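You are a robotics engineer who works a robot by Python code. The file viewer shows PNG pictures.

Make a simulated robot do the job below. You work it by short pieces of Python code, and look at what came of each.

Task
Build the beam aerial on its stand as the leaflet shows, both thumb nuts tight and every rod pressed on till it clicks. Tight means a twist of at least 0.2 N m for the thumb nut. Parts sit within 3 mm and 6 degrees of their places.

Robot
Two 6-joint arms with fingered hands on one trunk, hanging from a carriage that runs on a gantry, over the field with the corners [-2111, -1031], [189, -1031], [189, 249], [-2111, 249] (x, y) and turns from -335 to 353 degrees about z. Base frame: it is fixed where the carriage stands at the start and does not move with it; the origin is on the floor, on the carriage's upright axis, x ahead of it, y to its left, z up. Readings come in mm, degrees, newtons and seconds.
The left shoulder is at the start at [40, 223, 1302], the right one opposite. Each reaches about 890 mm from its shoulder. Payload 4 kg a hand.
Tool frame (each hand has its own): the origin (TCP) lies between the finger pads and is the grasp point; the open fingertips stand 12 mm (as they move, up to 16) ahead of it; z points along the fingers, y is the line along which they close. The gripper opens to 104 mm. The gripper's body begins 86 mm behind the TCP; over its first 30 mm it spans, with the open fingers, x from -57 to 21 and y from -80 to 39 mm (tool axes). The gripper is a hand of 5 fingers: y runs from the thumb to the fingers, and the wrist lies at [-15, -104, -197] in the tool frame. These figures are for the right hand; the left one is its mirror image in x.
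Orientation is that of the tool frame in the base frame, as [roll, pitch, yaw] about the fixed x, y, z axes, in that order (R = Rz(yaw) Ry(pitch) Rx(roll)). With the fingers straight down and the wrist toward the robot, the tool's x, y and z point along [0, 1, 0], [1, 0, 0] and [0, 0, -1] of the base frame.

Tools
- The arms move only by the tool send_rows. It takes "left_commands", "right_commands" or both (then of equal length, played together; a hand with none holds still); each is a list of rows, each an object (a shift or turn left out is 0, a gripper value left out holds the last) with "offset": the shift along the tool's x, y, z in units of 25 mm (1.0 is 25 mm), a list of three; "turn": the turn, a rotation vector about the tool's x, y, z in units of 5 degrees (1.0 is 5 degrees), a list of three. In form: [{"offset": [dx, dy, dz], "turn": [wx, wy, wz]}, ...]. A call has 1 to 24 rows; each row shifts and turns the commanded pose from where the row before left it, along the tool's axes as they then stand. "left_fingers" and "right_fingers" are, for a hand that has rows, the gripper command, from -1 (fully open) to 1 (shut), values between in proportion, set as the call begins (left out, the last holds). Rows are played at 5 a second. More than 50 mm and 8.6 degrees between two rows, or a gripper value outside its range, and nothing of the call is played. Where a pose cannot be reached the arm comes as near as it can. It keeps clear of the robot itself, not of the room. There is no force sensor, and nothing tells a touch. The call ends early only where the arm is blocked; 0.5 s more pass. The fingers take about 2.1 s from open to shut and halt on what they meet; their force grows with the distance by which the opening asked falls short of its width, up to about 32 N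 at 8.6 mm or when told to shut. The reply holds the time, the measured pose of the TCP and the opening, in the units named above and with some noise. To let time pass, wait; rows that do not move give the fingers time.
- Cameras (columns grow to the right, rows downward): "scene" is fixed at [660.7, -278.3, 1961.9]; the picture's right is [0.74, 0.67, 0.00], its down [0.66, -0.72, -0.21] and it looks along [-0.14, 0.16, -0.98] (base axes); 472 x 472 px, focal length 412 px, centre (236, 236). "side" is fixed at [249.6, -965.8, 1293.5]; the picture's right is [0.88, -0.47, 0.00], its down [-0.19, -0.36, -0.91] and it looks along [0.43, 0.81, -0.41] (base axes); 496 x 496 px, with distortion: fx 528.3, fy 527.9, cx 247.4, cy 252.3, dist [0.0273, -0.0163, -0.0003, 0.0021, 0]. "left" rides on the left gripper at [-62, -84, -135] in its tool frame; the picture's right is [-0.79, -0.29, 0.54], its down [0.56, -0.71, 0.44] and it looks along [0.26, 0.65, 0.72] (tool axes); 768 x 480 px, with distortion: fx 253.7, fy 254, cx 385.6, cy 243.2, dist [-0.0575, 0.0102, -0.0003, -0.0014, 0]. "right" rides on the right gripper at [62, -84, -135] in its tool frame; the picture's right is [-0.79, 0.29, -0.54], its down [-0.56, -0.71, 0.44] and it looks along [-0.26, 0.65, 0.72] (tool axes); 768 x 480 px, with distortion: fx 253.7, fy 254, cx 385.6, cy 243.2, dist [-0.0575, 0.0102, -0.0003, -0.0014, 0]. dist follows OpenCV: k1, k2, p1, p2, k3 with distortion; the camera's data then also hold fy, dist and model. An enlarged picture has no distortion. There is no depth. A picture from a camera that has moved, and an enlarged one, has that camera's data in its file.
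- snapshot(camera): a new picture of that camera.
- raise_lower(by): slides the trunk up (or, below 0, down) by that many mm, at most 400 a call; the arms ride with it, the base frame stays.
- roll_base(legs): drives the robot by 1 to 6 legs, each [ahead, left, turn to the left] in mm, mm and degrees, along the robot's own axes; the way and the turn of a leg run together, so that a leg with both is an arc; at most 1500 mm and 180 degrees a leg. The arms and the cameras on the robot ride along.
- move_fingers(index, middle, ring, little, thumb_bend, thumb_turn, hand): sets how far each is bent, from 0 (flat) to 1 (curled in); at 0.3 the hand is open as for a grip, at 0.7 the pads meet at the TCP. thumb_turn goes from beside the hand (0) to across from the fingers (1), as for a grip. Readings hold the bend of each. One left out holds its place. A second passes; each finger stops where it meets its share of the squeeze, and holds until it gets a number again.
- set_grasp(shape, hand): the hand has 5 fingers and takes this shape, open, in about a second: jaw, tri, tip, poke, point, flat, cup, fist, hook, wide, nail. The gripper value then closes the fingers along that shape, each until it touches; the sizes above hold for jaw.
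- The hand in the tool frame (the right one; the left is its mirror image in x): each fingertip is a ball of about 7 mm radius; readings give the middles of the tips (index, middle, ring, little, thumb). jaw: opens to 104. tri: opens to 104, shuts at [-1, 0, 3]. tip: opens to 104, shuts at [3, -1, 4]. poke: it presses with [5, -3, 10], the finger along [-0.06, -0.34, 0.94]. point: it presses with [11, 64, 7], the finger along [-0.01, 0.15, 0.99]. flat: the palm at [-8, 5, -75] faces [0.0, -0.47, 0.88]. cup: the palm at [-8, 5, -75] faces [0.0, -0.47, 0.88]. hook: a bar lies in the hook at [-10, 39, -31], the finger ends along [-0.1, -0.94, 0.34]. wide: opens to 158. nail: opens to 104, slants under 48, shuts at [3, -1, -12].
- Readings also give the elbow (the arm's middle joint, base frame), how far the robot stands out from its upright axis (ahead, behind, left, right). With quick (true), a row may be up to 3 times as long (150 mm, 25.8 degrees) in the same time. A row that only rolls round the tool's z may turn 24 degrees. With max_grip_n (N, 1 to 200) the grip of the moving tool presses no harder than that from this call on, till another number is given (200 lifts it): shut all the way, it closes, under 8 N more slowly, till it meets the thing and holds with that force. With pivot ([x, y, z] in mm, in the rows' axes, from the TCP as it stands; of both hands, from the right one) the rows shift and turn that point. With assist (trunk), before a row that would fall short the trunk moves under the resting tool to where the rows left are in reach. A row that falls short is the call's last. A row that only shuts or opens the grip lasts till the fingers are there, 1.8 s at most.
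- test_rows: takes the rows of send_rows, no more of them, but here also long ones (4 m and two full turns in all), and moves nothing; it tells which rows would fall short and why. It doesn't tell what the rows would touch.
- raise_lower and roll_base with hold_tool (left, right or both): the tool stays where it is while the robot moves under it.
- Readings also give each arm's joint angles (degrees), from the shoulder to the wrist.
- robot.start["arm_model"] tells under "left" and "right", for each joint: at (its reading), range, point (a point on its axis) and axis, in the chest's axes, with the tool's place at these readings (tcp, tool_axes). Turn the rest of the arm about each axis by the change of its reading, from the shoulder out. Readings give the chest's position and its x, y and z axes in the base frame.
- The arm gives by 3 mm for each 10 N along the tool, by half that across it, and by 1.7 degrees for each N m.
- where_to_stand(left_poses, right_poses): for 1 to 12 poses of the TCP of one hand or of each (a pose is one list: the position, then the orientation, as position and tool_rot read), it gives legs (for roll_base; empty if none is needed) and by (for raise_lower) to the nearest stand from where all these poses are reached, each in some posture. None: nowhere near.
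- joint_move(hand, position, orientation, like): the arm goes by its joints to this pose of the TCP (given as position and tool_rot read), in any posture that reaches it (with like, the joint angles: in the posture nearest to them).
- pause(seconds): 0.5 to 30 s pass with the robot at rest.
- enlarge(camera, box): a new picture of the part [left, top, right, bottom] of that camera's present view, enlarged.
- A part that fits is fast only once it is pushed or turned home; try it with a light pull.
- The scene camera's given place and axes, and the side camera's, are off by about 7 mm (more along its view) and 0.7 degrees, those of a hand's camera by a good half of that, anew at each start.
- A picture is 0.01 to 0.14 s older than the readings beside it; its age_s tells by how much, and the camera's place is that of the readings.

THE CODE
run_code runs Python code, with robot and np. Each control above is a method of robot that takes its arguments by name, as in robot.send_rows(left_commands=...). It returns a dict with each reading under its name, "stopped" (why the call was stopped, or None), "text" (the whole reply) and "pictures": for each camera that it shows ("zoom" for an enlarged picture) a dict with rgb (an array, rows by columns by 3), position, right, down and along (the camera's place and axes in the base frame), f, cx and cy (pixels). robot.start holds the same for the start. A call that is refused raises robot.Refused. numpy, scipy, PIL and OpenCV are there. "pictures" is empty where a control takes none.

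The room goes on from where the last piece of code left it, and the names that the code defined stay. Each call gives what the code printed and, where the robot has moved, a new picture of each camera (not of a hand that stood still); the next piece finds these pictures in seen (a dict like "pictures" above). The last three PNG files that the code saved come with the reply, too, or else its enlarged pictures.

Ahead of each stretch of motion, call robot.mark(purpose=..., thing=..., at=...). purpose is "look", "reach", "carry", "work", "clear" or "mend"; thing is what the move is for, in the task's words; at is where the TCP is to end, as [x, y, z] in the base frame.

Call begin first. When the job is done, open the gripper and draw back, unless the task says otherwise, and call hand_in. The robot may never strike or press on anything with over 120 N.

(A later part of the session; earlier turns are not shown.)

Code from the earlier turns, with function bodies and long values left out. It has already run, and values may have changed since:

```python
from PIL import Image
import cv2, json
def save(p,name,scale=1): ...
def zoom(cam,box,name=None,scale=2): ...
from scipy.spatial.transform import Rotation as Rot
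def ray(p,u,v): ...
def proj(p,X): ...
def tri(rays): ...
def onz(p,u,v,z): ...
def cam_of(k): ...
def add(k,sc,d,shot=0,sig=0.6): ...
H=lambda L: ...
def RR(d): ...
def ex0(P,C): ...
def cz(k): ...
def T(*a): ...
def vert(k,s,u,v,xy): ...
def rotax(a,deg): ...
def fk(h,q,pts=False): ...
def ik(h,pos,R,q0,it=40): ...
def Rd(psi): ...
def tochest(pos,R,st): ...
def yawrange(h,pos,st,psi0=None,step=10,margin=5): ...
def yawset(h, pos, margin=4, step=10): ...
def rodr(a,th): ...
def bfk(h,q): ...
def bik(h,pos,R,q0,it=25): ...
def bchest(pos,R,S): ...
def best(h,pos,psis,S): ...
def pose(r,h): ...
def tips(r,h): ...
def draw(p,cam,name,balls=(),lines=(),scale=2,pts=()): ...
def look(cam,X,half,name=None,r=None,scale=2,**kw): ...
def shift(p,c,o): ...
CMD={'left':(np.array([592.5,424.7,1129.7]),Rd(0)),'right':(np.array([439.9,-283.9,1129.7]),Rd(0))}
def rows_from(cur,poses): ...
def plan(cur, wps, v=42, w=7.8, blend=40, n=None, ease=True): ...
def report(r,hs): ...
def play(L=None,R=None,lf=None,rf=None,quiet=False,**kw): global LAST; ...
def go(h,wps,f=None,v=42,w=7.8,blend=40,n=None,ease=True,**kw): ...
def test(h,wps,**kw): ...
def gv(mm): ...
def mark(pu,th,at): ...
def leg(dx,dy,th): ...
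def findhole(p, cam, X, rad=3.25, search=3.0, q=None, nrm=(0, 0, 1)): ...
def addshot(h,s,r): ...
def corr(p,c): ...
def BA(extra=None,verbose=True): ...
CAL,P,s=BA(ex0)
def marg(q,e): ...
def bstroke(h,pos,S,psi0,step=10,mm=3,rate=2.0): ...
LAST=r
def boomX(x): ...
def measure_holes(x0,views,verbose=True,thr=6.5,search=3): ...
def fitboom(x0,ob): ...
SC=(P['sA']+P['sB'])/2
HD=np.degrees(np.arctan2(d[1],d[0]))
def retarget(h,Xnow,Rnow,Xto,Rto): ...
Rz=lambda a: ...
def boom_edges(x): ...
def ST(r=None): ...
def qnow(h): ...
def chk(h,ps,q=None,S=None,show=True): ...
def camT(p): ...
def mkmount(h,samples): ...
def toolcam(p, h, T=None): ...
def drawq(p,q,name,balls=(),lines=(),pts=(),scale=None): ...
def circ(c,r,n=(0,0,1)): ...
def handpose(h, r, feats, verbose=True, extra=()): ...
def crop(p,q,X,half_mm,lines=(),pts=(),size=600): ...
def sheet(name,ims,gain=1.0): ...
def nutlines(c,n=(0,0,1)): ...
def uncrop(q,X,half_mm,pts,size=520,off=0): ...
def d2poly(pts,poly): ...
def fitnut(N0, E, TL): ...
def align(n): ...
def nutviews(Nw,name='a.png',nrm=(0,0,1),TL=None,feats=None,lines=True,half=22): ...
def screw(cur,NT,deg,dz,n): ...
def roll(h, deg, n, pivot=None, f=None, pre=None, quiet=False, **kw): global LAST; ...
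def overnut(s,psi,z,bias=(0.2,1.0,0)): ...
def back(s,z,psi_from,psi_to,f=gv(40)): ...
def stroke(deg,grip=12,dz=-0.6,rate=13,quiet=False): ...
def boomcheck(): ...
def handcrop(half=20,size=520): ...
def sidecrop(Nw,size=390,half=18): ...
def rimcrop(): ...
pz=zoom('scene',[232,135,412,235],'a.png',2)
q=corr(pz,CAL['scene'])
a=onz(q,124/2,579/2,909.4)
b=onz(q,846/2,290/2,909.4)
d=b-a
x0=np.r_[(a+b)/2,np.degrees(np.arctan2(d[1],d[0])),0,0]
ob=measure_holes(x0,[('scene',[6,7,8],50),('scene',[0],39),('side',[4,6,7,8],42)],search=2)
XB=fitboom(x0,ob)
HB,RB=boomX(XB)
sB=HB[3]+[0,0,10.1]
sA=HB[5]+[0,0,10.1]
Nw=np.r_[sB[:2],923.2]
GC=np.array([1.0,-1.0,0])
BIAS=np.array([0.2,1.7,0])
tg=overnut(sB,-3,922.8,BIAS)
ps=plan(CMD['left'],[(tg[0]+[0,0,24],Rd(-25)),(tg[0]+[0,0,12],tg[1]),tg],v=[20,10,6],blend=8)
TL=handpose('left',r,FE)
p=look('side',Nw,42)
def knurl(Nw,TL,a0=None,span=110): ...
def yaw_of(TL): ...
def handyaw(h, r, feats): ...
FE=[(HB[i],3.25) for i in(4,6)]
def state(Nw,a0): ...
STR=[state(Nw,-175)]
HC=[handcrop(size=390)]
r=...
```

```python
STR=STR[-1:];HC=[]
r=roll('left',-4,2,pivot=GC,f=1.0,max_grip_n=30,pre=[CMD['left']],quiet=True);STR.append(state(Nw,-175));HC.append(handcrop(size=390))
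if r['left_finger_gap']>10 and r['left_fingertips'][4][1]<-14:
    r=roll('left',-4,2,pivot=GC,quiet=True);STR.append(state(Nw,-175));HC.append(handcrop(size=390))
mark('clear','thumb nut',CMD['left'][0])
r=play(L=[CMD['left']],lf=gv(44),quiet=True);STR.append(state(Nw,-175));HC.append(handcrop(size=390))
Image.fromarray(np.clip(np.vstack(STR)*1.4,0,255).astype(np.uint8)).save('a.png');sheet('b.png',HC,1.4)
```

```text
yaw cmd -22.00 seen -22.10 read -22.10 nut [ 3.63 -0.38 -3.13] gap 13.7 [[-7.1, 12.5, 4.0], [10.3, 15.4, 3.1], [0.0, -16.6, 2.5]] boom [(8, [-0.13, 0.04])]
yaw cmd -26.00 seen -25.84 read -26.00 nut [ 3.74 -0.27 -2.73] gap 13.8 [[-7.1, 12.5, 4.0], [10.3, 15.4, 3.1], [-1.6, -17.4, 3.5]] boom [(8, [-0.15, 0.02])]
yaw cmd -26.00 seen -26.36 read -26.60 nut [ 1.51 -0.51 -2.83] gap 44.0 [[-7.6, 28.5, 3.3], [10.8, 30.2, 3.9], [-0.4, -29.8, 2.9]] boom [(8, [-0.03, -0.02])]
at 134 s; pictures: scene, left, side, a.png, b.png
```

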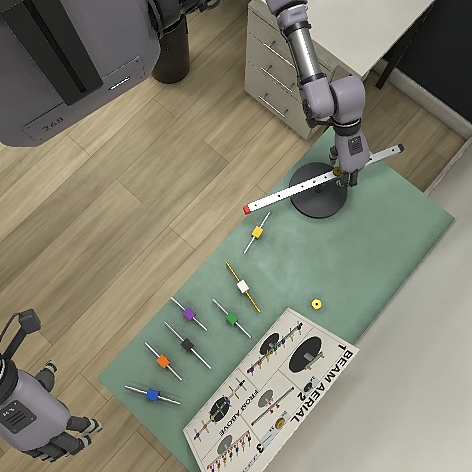

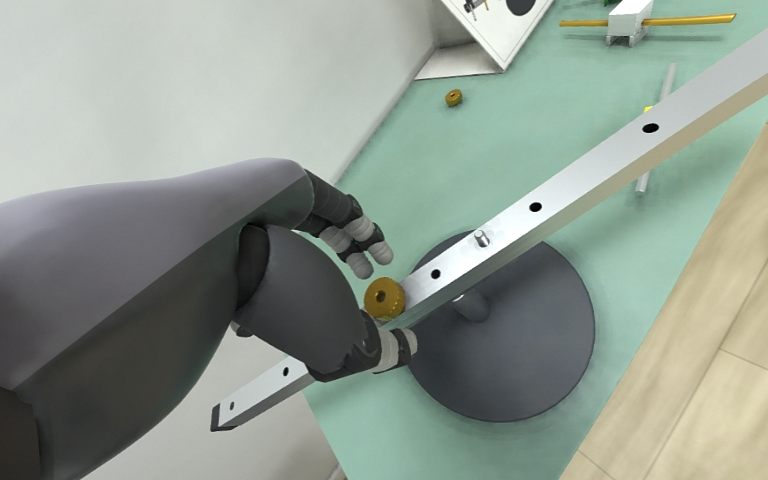

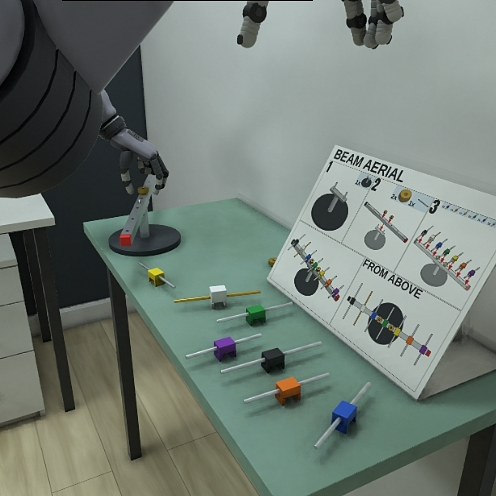

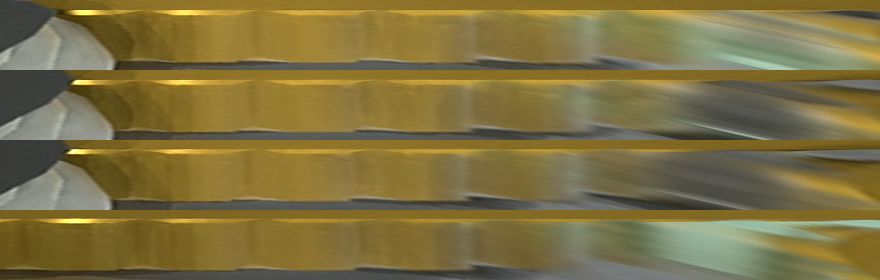

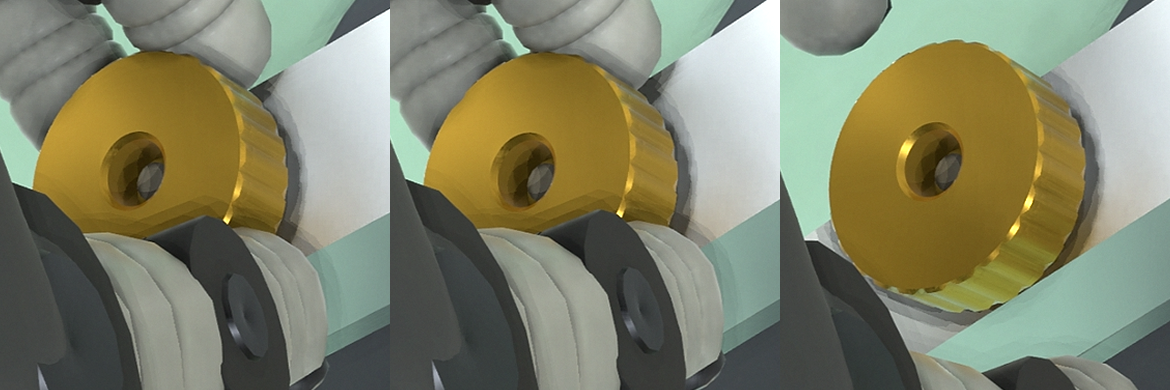

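```python
NB=P['nB'];RBn=Rd(-12)
GB=np.r_[NB[:2],813.4]-RBn@np.array([1.0,-0.5,0])+[0,1.0,0]
p,R=CMD['left']
ps=plan(CMD['left'],[(p+[0,0,45],R),(GB+[-15,35,120],RBn),(GB+[0,0,40],RBn),(GB,RBn)],v=[25,42,35,14],blend=45)
chk('left',ps)
mark('reach','thumb nut',GB)
r=play(L=ps);print(r['left_fingertips'])
t=tips(r,'left');B=[(x,7) for x in t[:2]]+[(t[4],8)]
pz=look('left',NB,100);q=toolcam(pz,'left',pose(r,'left'));drawq(pz,q,'a.png',balls=B,lines=nutlines(NB)[:2])
look('side',NB+[0,0,10],42,'b.png',balls=B,pts=[NB]);
```

```text
left 16 rows; max err 0.0 min margin [ 27.  16.  28. 126.  50. 156.] min|J6| 30.0 max step 12.0 end [ 21.  -7.  48. -12. -32.   9.]
left pos [789.2 -77.5 813.9] err [-2.44 -2.21  0.5 ] rerr [-0.36 -0.23 -0.4 ] gap 43.9 q [ 21.  -7.  49. -12. -33.   8.]
stopped None t 137.4 chest [180.4, -150.2, 1449.3]
[[-7.4, 29.7, 2.6], [10.8, 30.2, 3.9], [26.0, -7.1, -56.0], [41.9, -10.5, -62.4], [-0.4, -29.8, 2.9]]
at 137 s; pictures: scene, left, side, a.png, b.png
```

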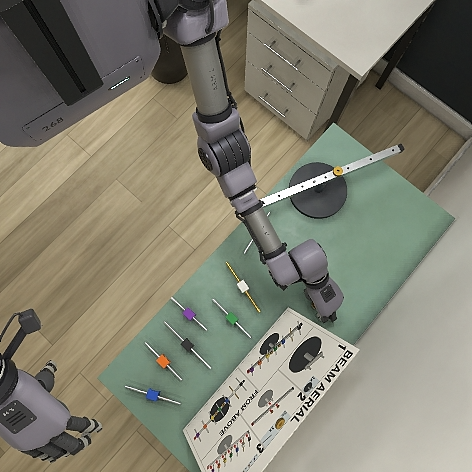

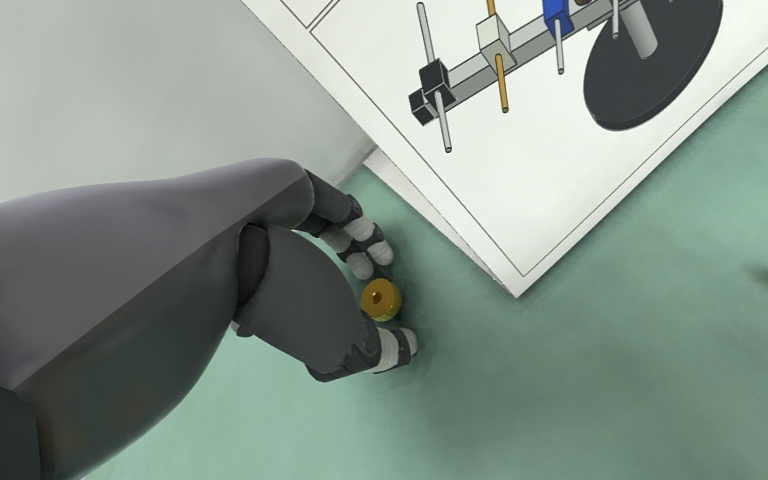

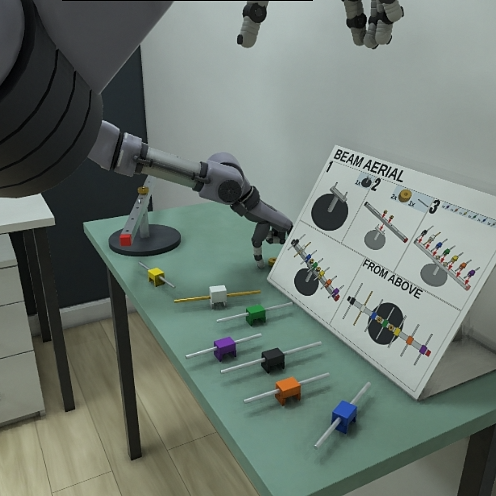

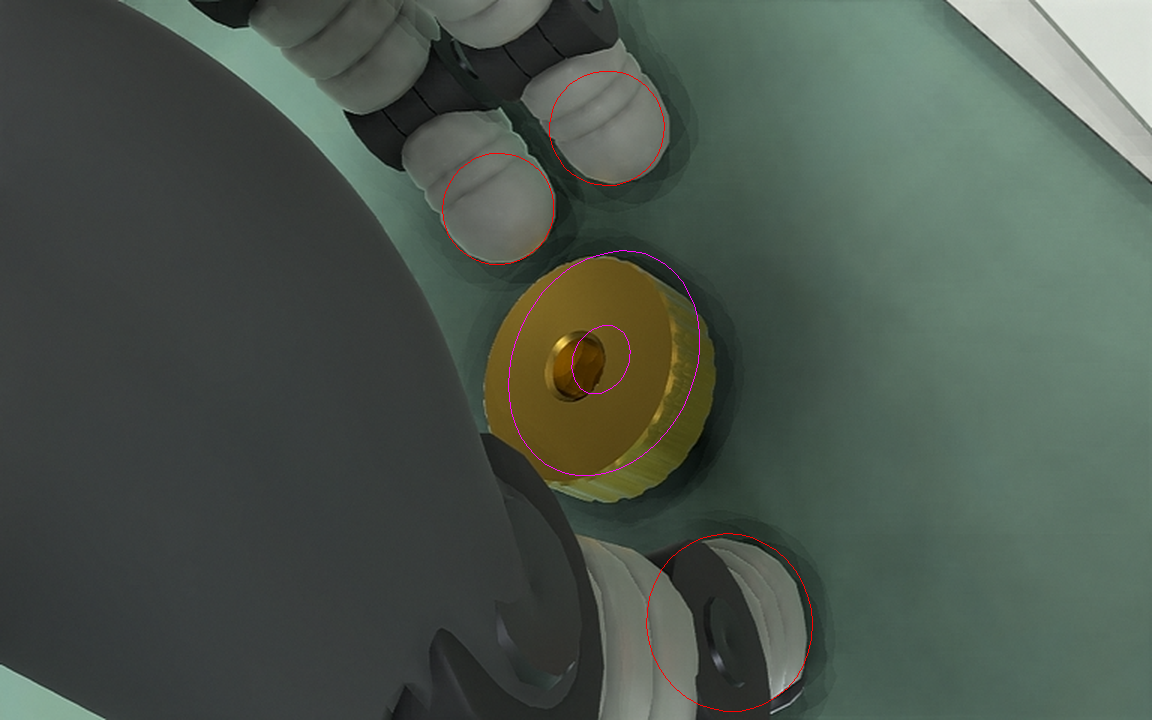

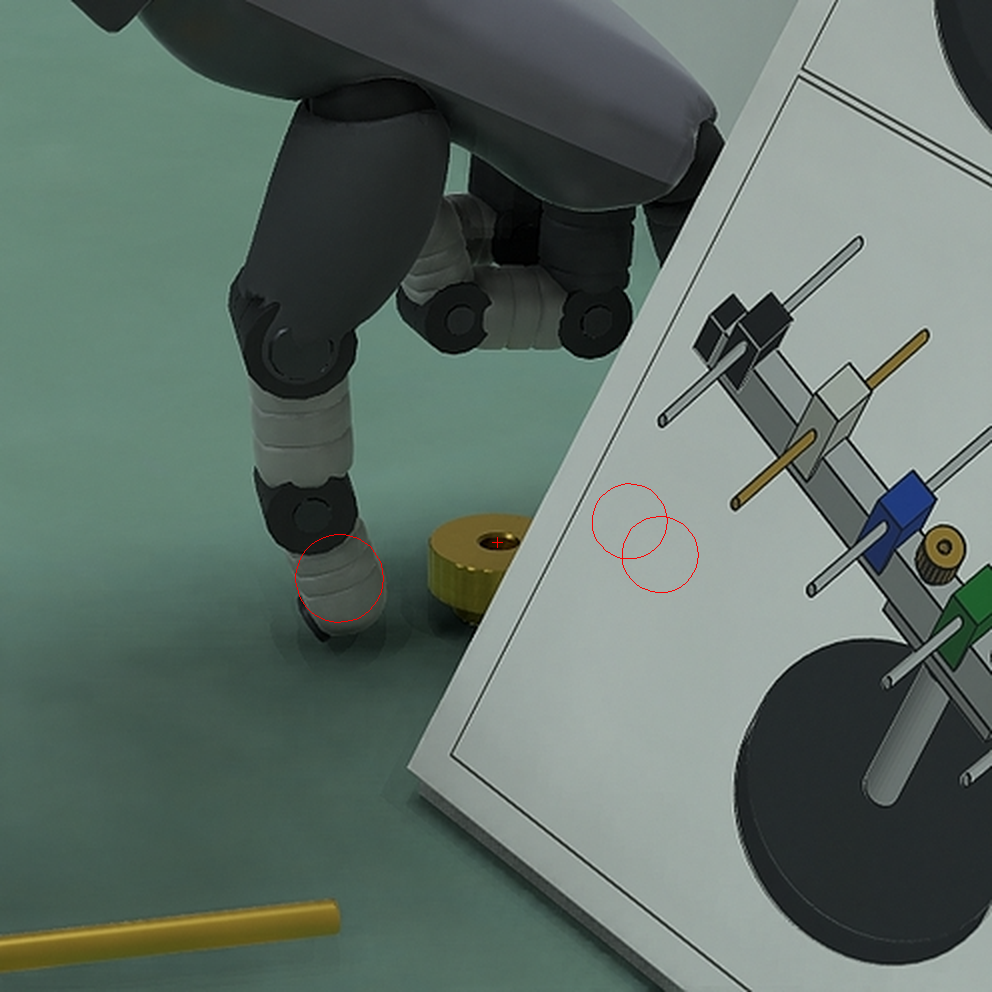

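```python
o,d=ray(toolcam(pz,'left'),575/1.5,367/1.5);NT=o+d*(-1.0-o[2])/d[2];print('nut top in tool',NT)
p,R=CMD['left'];dp=R@np.r_[NT[:2]-[0.6,-0.5],0]+[0,0,0.5];print(dp)
r=play(L=[(p+dp,R)],quiet=True)
r=play(L=[CMD['left']],lf=1.0,max_grip_n=9);print(r['left_fingertips'])
sheet('a.png',[handcrop(half=24)],1.4)
```

```text
nut top in tool [ 4.99  1.33 -1.  ]
[2.71 3.92 0.5 ]
left pos [790.8 -73.8 814.5] err [-3.54 -2.43  0.6 ] rerr [-0.36 -0.23 -0.4 ] gap 20.2 q [ 21.  -7.  49. -11. -33.   7.]
stopped None t 139.8 chest [180.4, -150.2, 1449.3]
[[-7.3, 18.9, 4.0], [10.5, 17.2, 3.5], [26.0, -7.1, -56.0], [41.9, -10.5, -62.4], [0.0, -18.2, 3.3]]
at 140 s; pictures: scene, left, side, a.png
```

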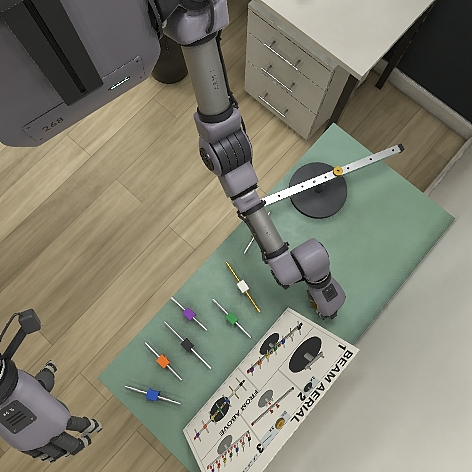

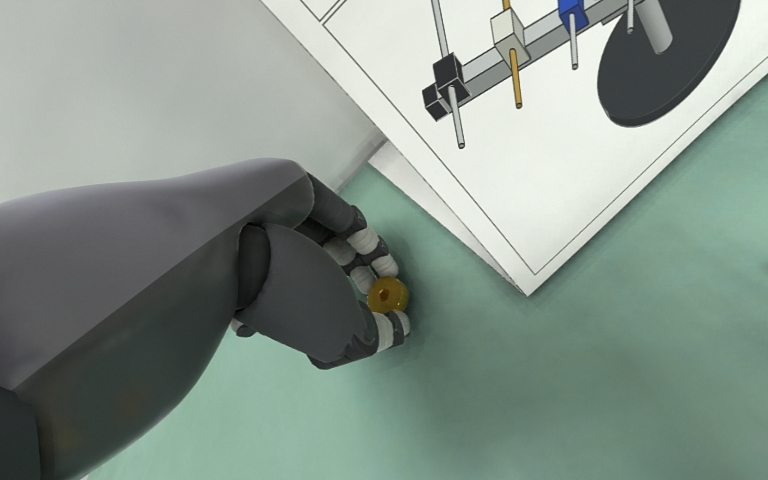

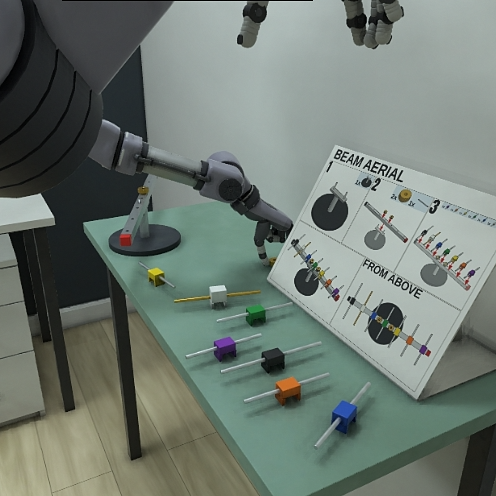

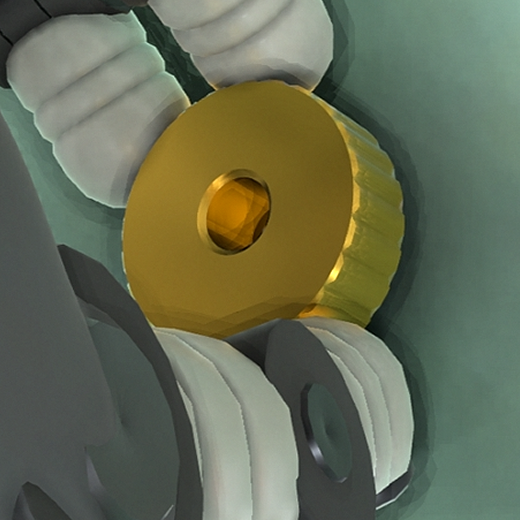

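```python
NT=np.array([1.0,0.0,-0.5]);Rh=Rd(40);tp=sA+[0,0,14+5]-Rh@NT+[0,1.7,1.2]
p=CMD['left'][0]
ps=plan(CMD['left'],[(p+[-4,10,70],RBn),(np.r_[p[:2]*0.6+tp[:2]*0.4,tp[2]+22],Rd(0)),(tp+[0,0,22],Rh),(tp,Rh)],v=[30,42,42,14],blend=45)
chk('left',ps)
mark('carry','thumb nut',tp-[0,0,11])
r=play(L=ps);print(r['left_fingertips'])
N0=sA+[0,0,19]
V,TL=nutviews(N0,feats=[(HB[6],3.25),(HB[4],3.25)],lines=False,half=20)
```

```text
left 14 rows; max err 0.0 min margin [ 42.  16.  25. 139.  41. 112.] min|J6| 37.0 max step 11.0 end [-24.   7. 116. -25. -71.  60.]
left pos [569.2 153.8 937.9] err [-1.3   0.13 -1.19] rerr [-0.08 -0.06 -0.8 ] gap 19.5 q [-24.   7. 116. -25. -71.  60.]
stopped None t 143.1 chest [180.4, -150.2, 1449.3]
[[-7.4, 18.2, 3.1], [9.9, 16.7, 3.4], [26.7, -4.8, -64.8], [42.8, -6.4, -70.9], [0.0, -15.8, 3.1]]
  feat [555.23 121.98 909.26] [-11.43  -5.21] 11.1
  feat [584.48 183.48 909.32] [  2.07 -14.42] 3.0
hand [569.   152.66 937.49] corr [-0.01  0.    0.   -0.2  -1.14 -0.41] n 1 res 0.02
at 143 s; pictures: scene, left, side, a.png
```

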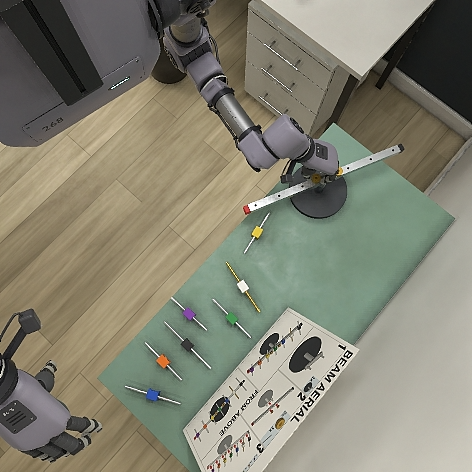

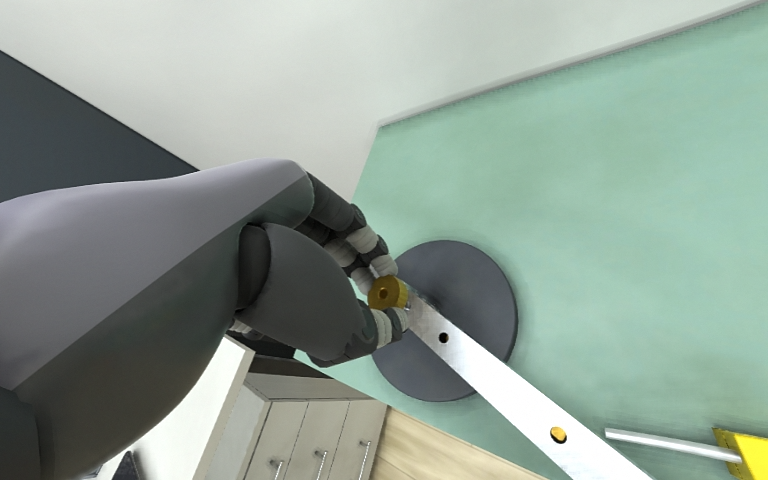

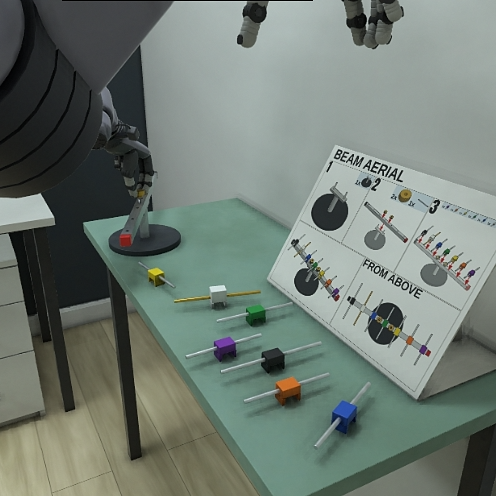

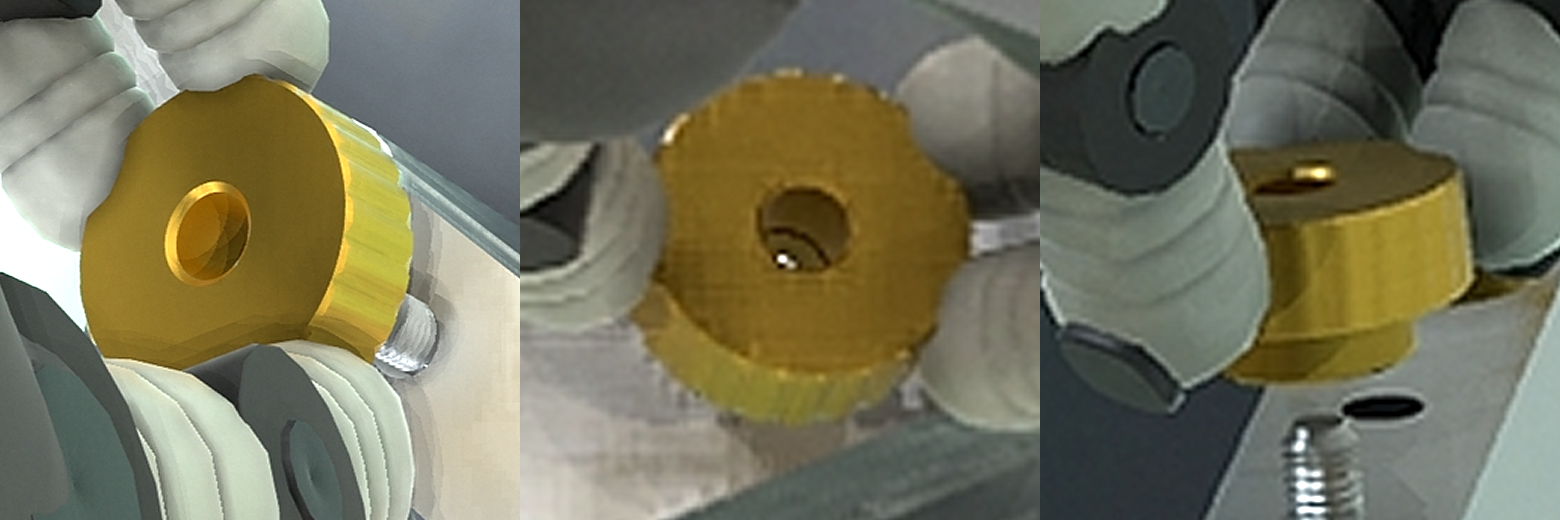

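```python
Xc=N0-[0,0,6];E=[]
for (p,q),cam,off,D in zip(V,['left','scene','side'],[0,520,1040],[
 {0:[(81,270),(85,225),(150,112),(180,91),(260,76),(300,92),(335,140),(346,200),(340,260),(320,310),(92,335)],1:[(165,245),(178,200),(213,181),(243,195),(251,225),(238,265),(200,286),(173,272)],2:[(400,175),(412,230),(410,270),(395,320)]},
 {0:[(668,130),(710,92),(785,71),(850,80),(890,100),(968,230),(925,335),(880,362),(800,375),(730,355),(680,310)],1:[(757,228),(770,196),(803,184),(840,197),(853,230),(838,264),(803,275),(768,260)],2:[(660,358),(700,395),(750,417),(790,422),(850,412),(895,388)]},
 {0:[(1240,150),(1300,143),(1370,140),(1420,147),(1458,167),(1420,197),(1350,214),(1270,226)],2:[(1280,335),(1350,329),(1420,316),(1465,293)],3:[(1235,378),(1290,383),(1350,378),(1400,362)]}]):
    for i,pts in D.items():E.append((p,cam,i,uncrop(q,Xc,20,pts,off=off)))
N1,n1,TL1=fitnut(N0,E,TL)
print('bottom - stud',N1-14*n1-sA,'in tool',TL1[1].T@(N1-TL1[0]),TL1[1].T@n1)
sheet('a.png',[crop(p,q if i else toolcam(p,'left',TL1),Xc,22,nutlines(N1,n1),[sA],520) for i,(p,q) in enumerate(V)],1.5)
```

```text
nut [569.96 153.86 938.27] tilt [-0.85  3.47] hand [-0.17 -0.16  0.18] rms 0.19295343581215782
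bottom - stud [0.31 0.28 4.91] in tool [ 0.34  1.73 -0.6 ] [ 0.05  0.03 -1.  ]
at 143 s; pictures: a.png
```

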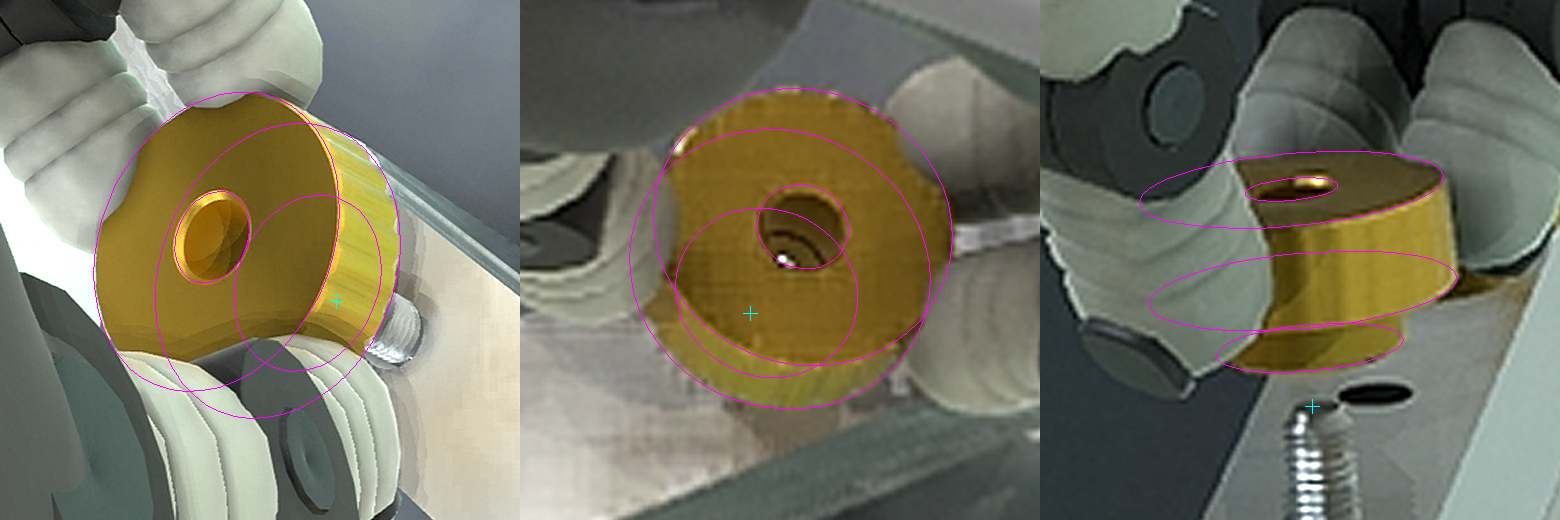

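```python
NTt=TL1[1].T@(N1-TL1[0]);D=align(n1)
p,R=CMD['left'];Nc=p+R@NTt;shiftv=(sA+[0.2,0,14])-N1;Rn=D@R
w1=(Nc+shiftv+[0,0,1.5]-Rn@NTt,Rn);w2=(Nc+shiftv+[0,0,-4.5]-Rn@NTt,Rn)
r=play(L=plan(CMD['left'],[w1],n=2)+plan(w1,[w2],n=3));print(r['left_fingertips'])
V,TL=nutviews(sA+[0,0,9.5],feats=[(HB[6],3.25),(HB[7],3.25)])
```

```text
left pos [570.6 151.8 929.7] err [ 0.02 -0.78  0.06] rerr [-0.23 -0.34 -0.75] gap 19.2 q [-23.   5. 113. -30. -70.  58.]
stopped None t 144.6 chest [180.4, -150.3, 1449.3]
[[-6.7, 17.3, 4.4], [9.8, 14.7, 2.3], [27.3, -4.3, -65.7], [42.8, -6.4, -70.9], [-0.6, -17.3, 3.0]]
  feat [555.23 121.98 909.26] [ -5.58 -13.06] 10.1
  feat [525.98  60.48 909.2 ] [ -4.83 -15.21] 13.2
hand [569.61 151.56 928.56] corr [ 0.01  0.   -0.01 -0.99 -0.24 -1.14] n 2 res 0.04
at 145 s; pictures: scene, left, side, a.png
```

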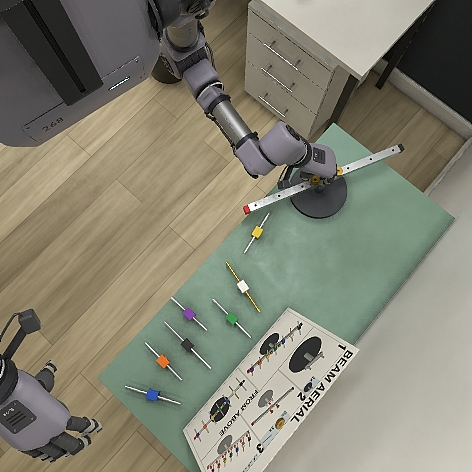

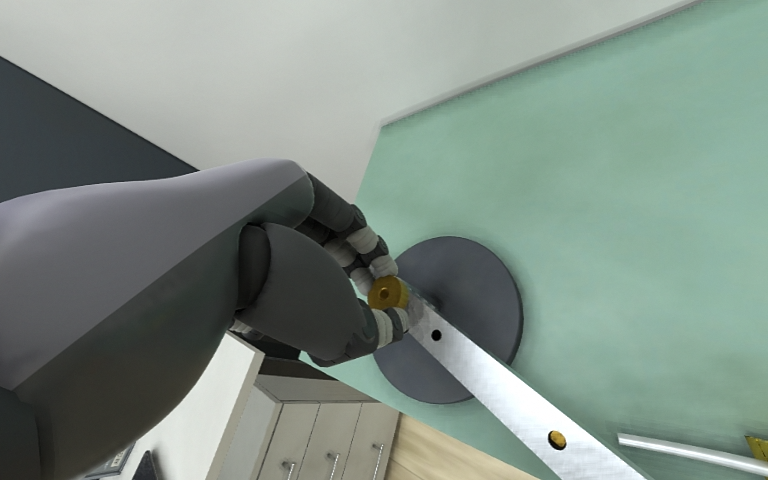

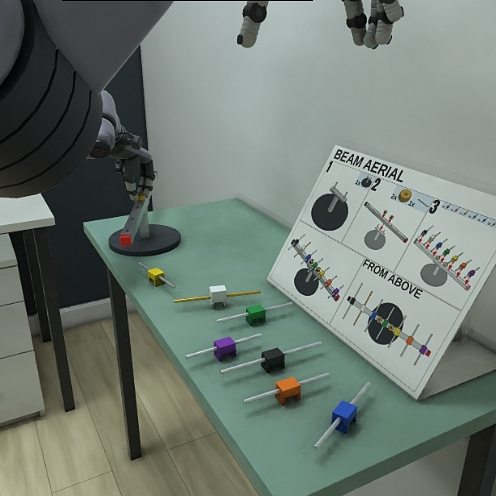

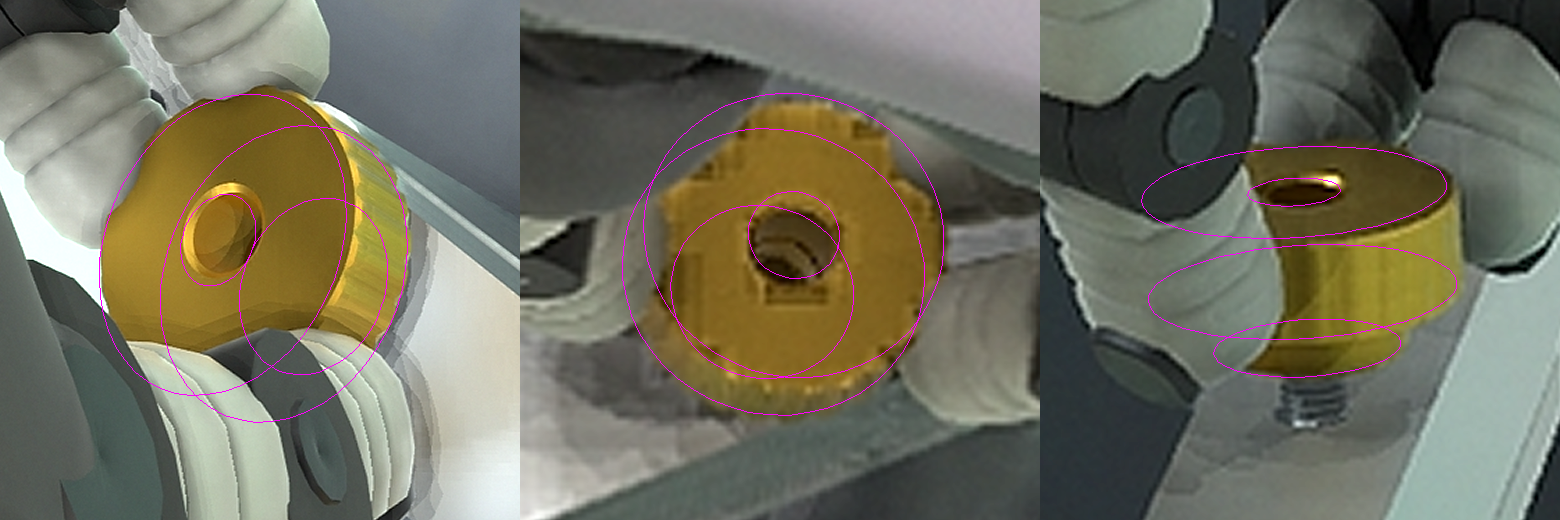

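```python
p,R=CMD['left'];w0=(p+[-0.2,0.5,-2.2],R)
ps=[w0]+screw(w0,NTt,-165,-0.5,21);chk('left',ps)
mark('work','thumb nut',ps[-1][0])
r=play(L=ps);print(r['left_fingertips'])
GC=np.array([1.3,-0.5,0]);BIAS=np.array([0.4,1.6,0])
back(sA,927.6,-125,-25)
V,TL=nutviews(np.r_[sA[:2],927.1],feats=[(HB[6],3.25),(HB[7],3.25)]);print(CMD['left'][0]-TL[0])
```

```text
left 22 rows; max err 0.0 min margin [31. 27. 26. 81. 15. 66.] min|J6| 38.0 max step 12.0 end [  -4.   38.   97.   76. -100. -106.]
left pos [571.4 156.4 926.7] err [-0.83  0.41 -0.24] rerr [-0.07 -0.07 -0.75] gap 19.9 q [  -4.   38.   97.   76. -101. -106.]
stopped None t 149.6 chest [180.6, -150.4, 1449.3]
[[-7.1, 17.2, 3.4], [9.8, 14.7, 2.3], [27.3, -4.3, -65.7], [42.8, -6.4, -70.9], [-1.3, -15.9, 2.9]]
  feat [555.23 121.98 909.26] [-14.47  11.86] 13.7
  feat [525.98  60.48 909.2 ] [-9.17 10.31] 13.8
hand [568.45 150.91 926.95] corr [-0.01 -0.    0.06  0.15 -1.99 -1.25] n 2 res 0.09
[1.71 2.03 0.65]
at 153 s; pictures: scene, left, side, a.png
```

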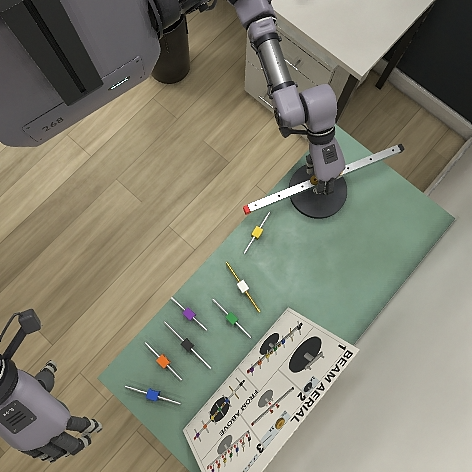

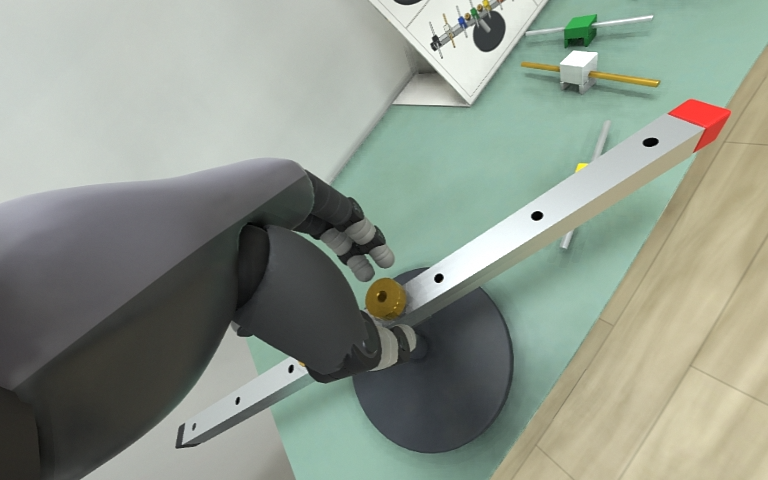

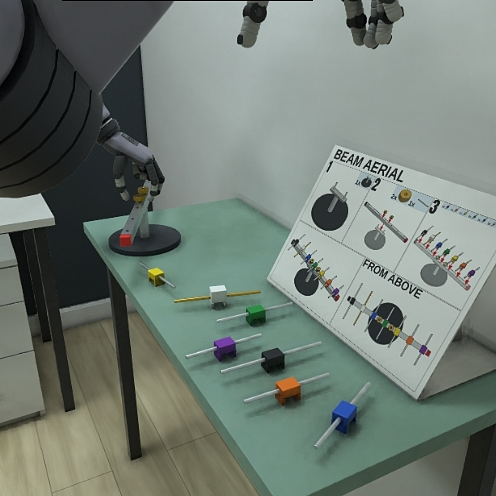

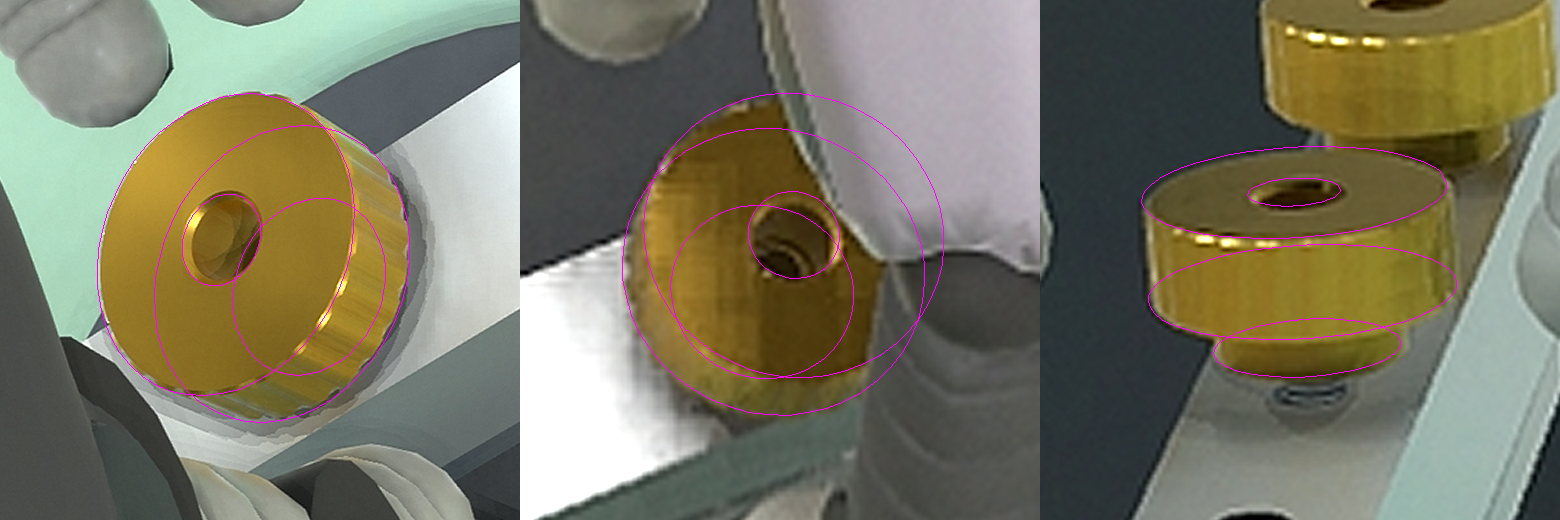

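```python
BIAS=np.array([0.8,1.7,0])
Q,E_=chk('left',[overnut(sA,a,926) for a in range(-25,111,5)]+[overnut(sA,a,926) for a in range(110,-131,-5)])
ztop=927.0;ims=[]
for k in range(5):
    if k==0: back(sA,ztop+0.6,-25,110,f=None)
    else: back(sA,ztop+0.6,-130,110)
    r=stroke(240,grip=9,dz=-0.4);ztop-=0.667;print(r['left_fingertips'][4],boomcheck()[-1:])
    Nw=np.r_[sA[:2],ztop];p=look('side',Nw,42);ims.append(crop(p,corr(p,CAL['side']),Nw-[0,0,6],20,nutlines(Nw),[],312))
    if r['stopped'] or r['left_finger_gap']<12:break
sheet('b.png',ims,1.5);print(ztop)
```

```text
left 77 rows; max err 0.0 min margin [32. 23. 26. 84.  4. 57.] min|J6| 42.0 max step 7.0 end [  -2.   34.   97.   69. -107. -108.]
left pos [568.4 153.9 927.8] err [-0.94 -0.98  0.6 ] rerr [-0.49 -0.11 -0.8 ] gap 16.2 q [  -2.   34.   97.   70. -108. -108.]
stopped None t 161.9 chest [180.7, -150.5, 1449.3]
[-1.1, -19.0, 3.3] [(8, [-0.09, 0.02])]
left pos [567.9 153.  926.5] err [-1.44 -1.88 -0.03] rerr [-0.22  0.05 -0.6 ] gap 16.9 q [  -2.   34.   96.   70. -108. -108.]
stopped None t 173.2 chest [180.3, -150.5, 1449.3]
[0.3, -20.0, 3.3] [(8, [-0.14, 0.01])]
left pos [567.9 153.4 926.7] err [-1.44 -1.48  0.83] rerr [-0.42 -0.03 -0.6 ] gap 16.3 q [  -2.   34.   96.   70. -108. -108.]
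stopped None t 184.1 chest [180.5, -150.4, 1449.3]
[1.2, -18.4, 3.0] [(8, [-0.15, -0.01])]
left pos [567.3 153.7 926.7] err [-2.04 -1.18  1.5 ] rerr [-0.13 -0.15 -0.4 ] gap 15.5 q [  -2.   34.   96.   69. -108. -108.]
stopped None t 195.3 chest [180.5, -150.3, 1449.3]
[-0.7, -18.5, 3.3] [(8, [-0.15, 0.02])]
left pos [567.9 154.  923.9] err [-1.44 -0.88 -0.63] rerr [-0.41 -0.17 -0.8 ] gap 15.7 q [  -2.   34.   96.   69. -108. -109.]
stopped None t 206.5 chest [180.6, -150.4, 1449.3]
[1.3, -18.5, 3.1] [(8, [-0.18, 0.02])]
923.6649999999998
at 206 s; pictures: scene, left, side, b.png
```

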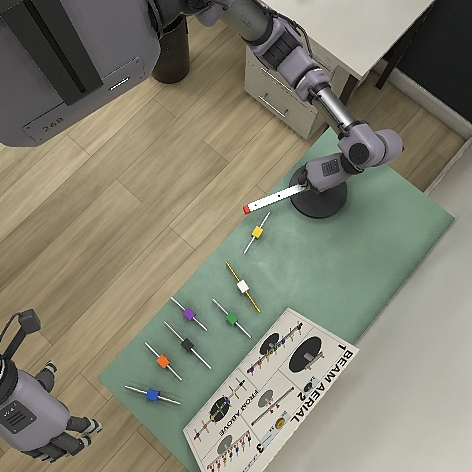

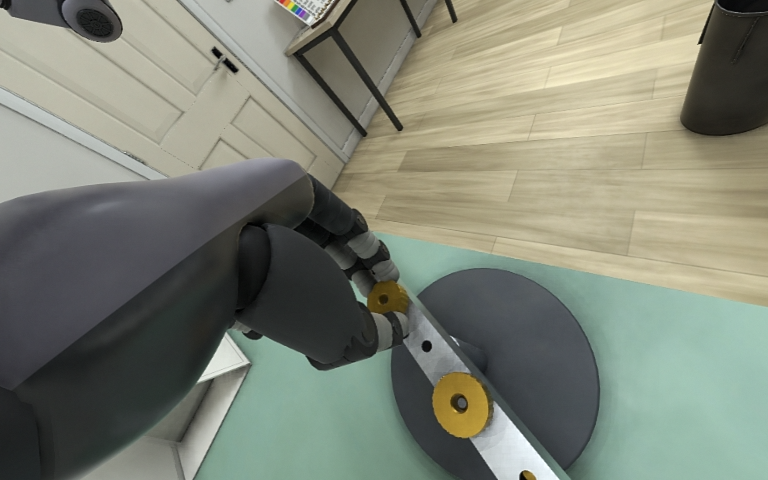

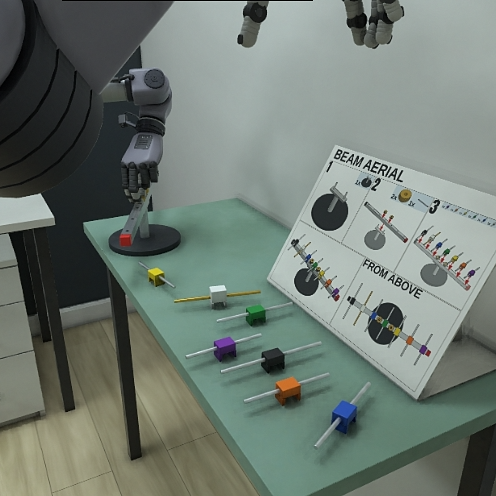

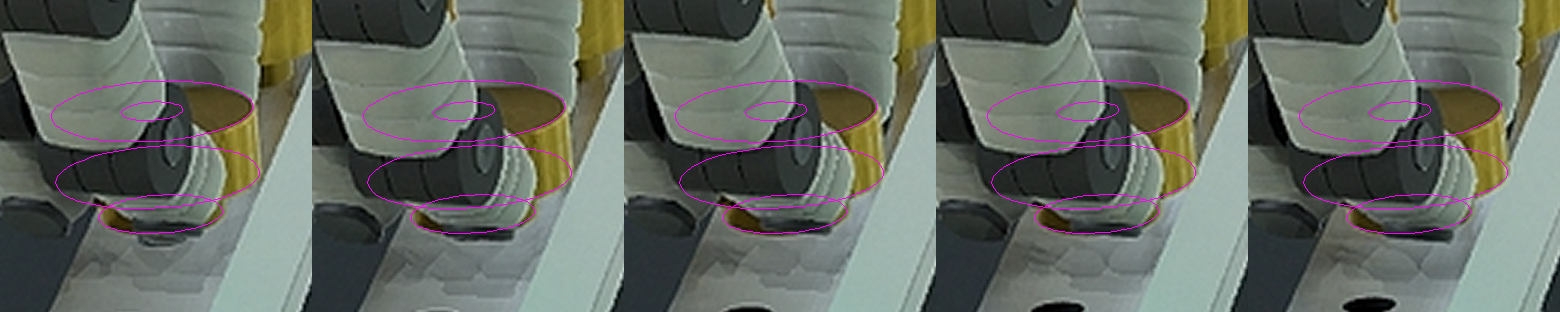

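```python
NwA=np.r_[sA[:2],923.25];FE=[(HB[i],3.25) for i in(6,7)]
def state(Nw,a0=None):
    TL=handpose('left',LAST,FE,verbose=False)
    if a0 is None: a0=15*round((yaw_of(CMD['left'])-170)/15)
    im,ac=knurl(Nw,TL,a0)
    print('yaw cmd %.2f seen %.2f read %.2f'%(yaw_of(CMD['left']),handyaw('left',LAST,FE),yaw_of(pose(LAST,'left'))),'nut',TL[1].T@(Nw-TL[0]),'gap',LAST['left_finger_gap'],[LAST['left_fingertips'][i] for i in(0,1,4)],'boom',boomcheck()[-1:])
    return im
back(sA,924.0,-130,110)
r=stroke(110,grip=9,dz=-0.2);STR=[state(NwA)];HC=[handcrop(size=390)]
for k in range(2):
    r=roll('left',-20,3,pivot=GC,quiet=True);STR.append(state(NwA));HC.append(handcrop(size=390))
    if r['left_finger_gap']<12 or r['left_fingertips'][4][1]>-15: break
Image.fromarray(np.clip(np.vstack(STR)*1.4,0,255).astype(np.uint8)).save('a.png');sheet('b.png',HC,1.4)
```

```text
left pos [571.5 153.4 923.7] err [ 0.35  0.27 -0.1 ] rerr [-0.1 -0.1 -0.5] gap 16.7 q [-32.  24. 117.   3. -50.  29.]
stopped None t 215.5 chest [180.8, -150.1, 1449.3]
yaw cmd -0.00 seen -0.30 read -0.50 nut [ 0.68 -1.45 -0.41] gap 16.7 [[-5.9, 15.8, 3.8], [9.4, 12.9, 3.9], [-0.1, -19.1, 2.5]] boom [(8, [-0.28, 0.08])]
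yaw cmd -20.00 seen -20.41 read -20.50 nut [ 0.42 -1.57 -0.52] gap 16.7 [[-5.9, 15.8, 3.8], [10.5, 14.2, 4.4], [-0.7, -18.7, 3.5]] boom [(8, [-0.27, 0.06])]
yaw cmd -40.00 seen -40.40 read -40.70 nut [ 0.19 -1.71 -0.51] gap 16.9 [[-5.9, 15.8, 3.8], [10.5, 14.2, 4.4], [-0.7, -18.7, 3.5]] boom [(8, [-0.33, 0.07])]
at 217 s; pictures: scene, left, side, a.png, b.png
```

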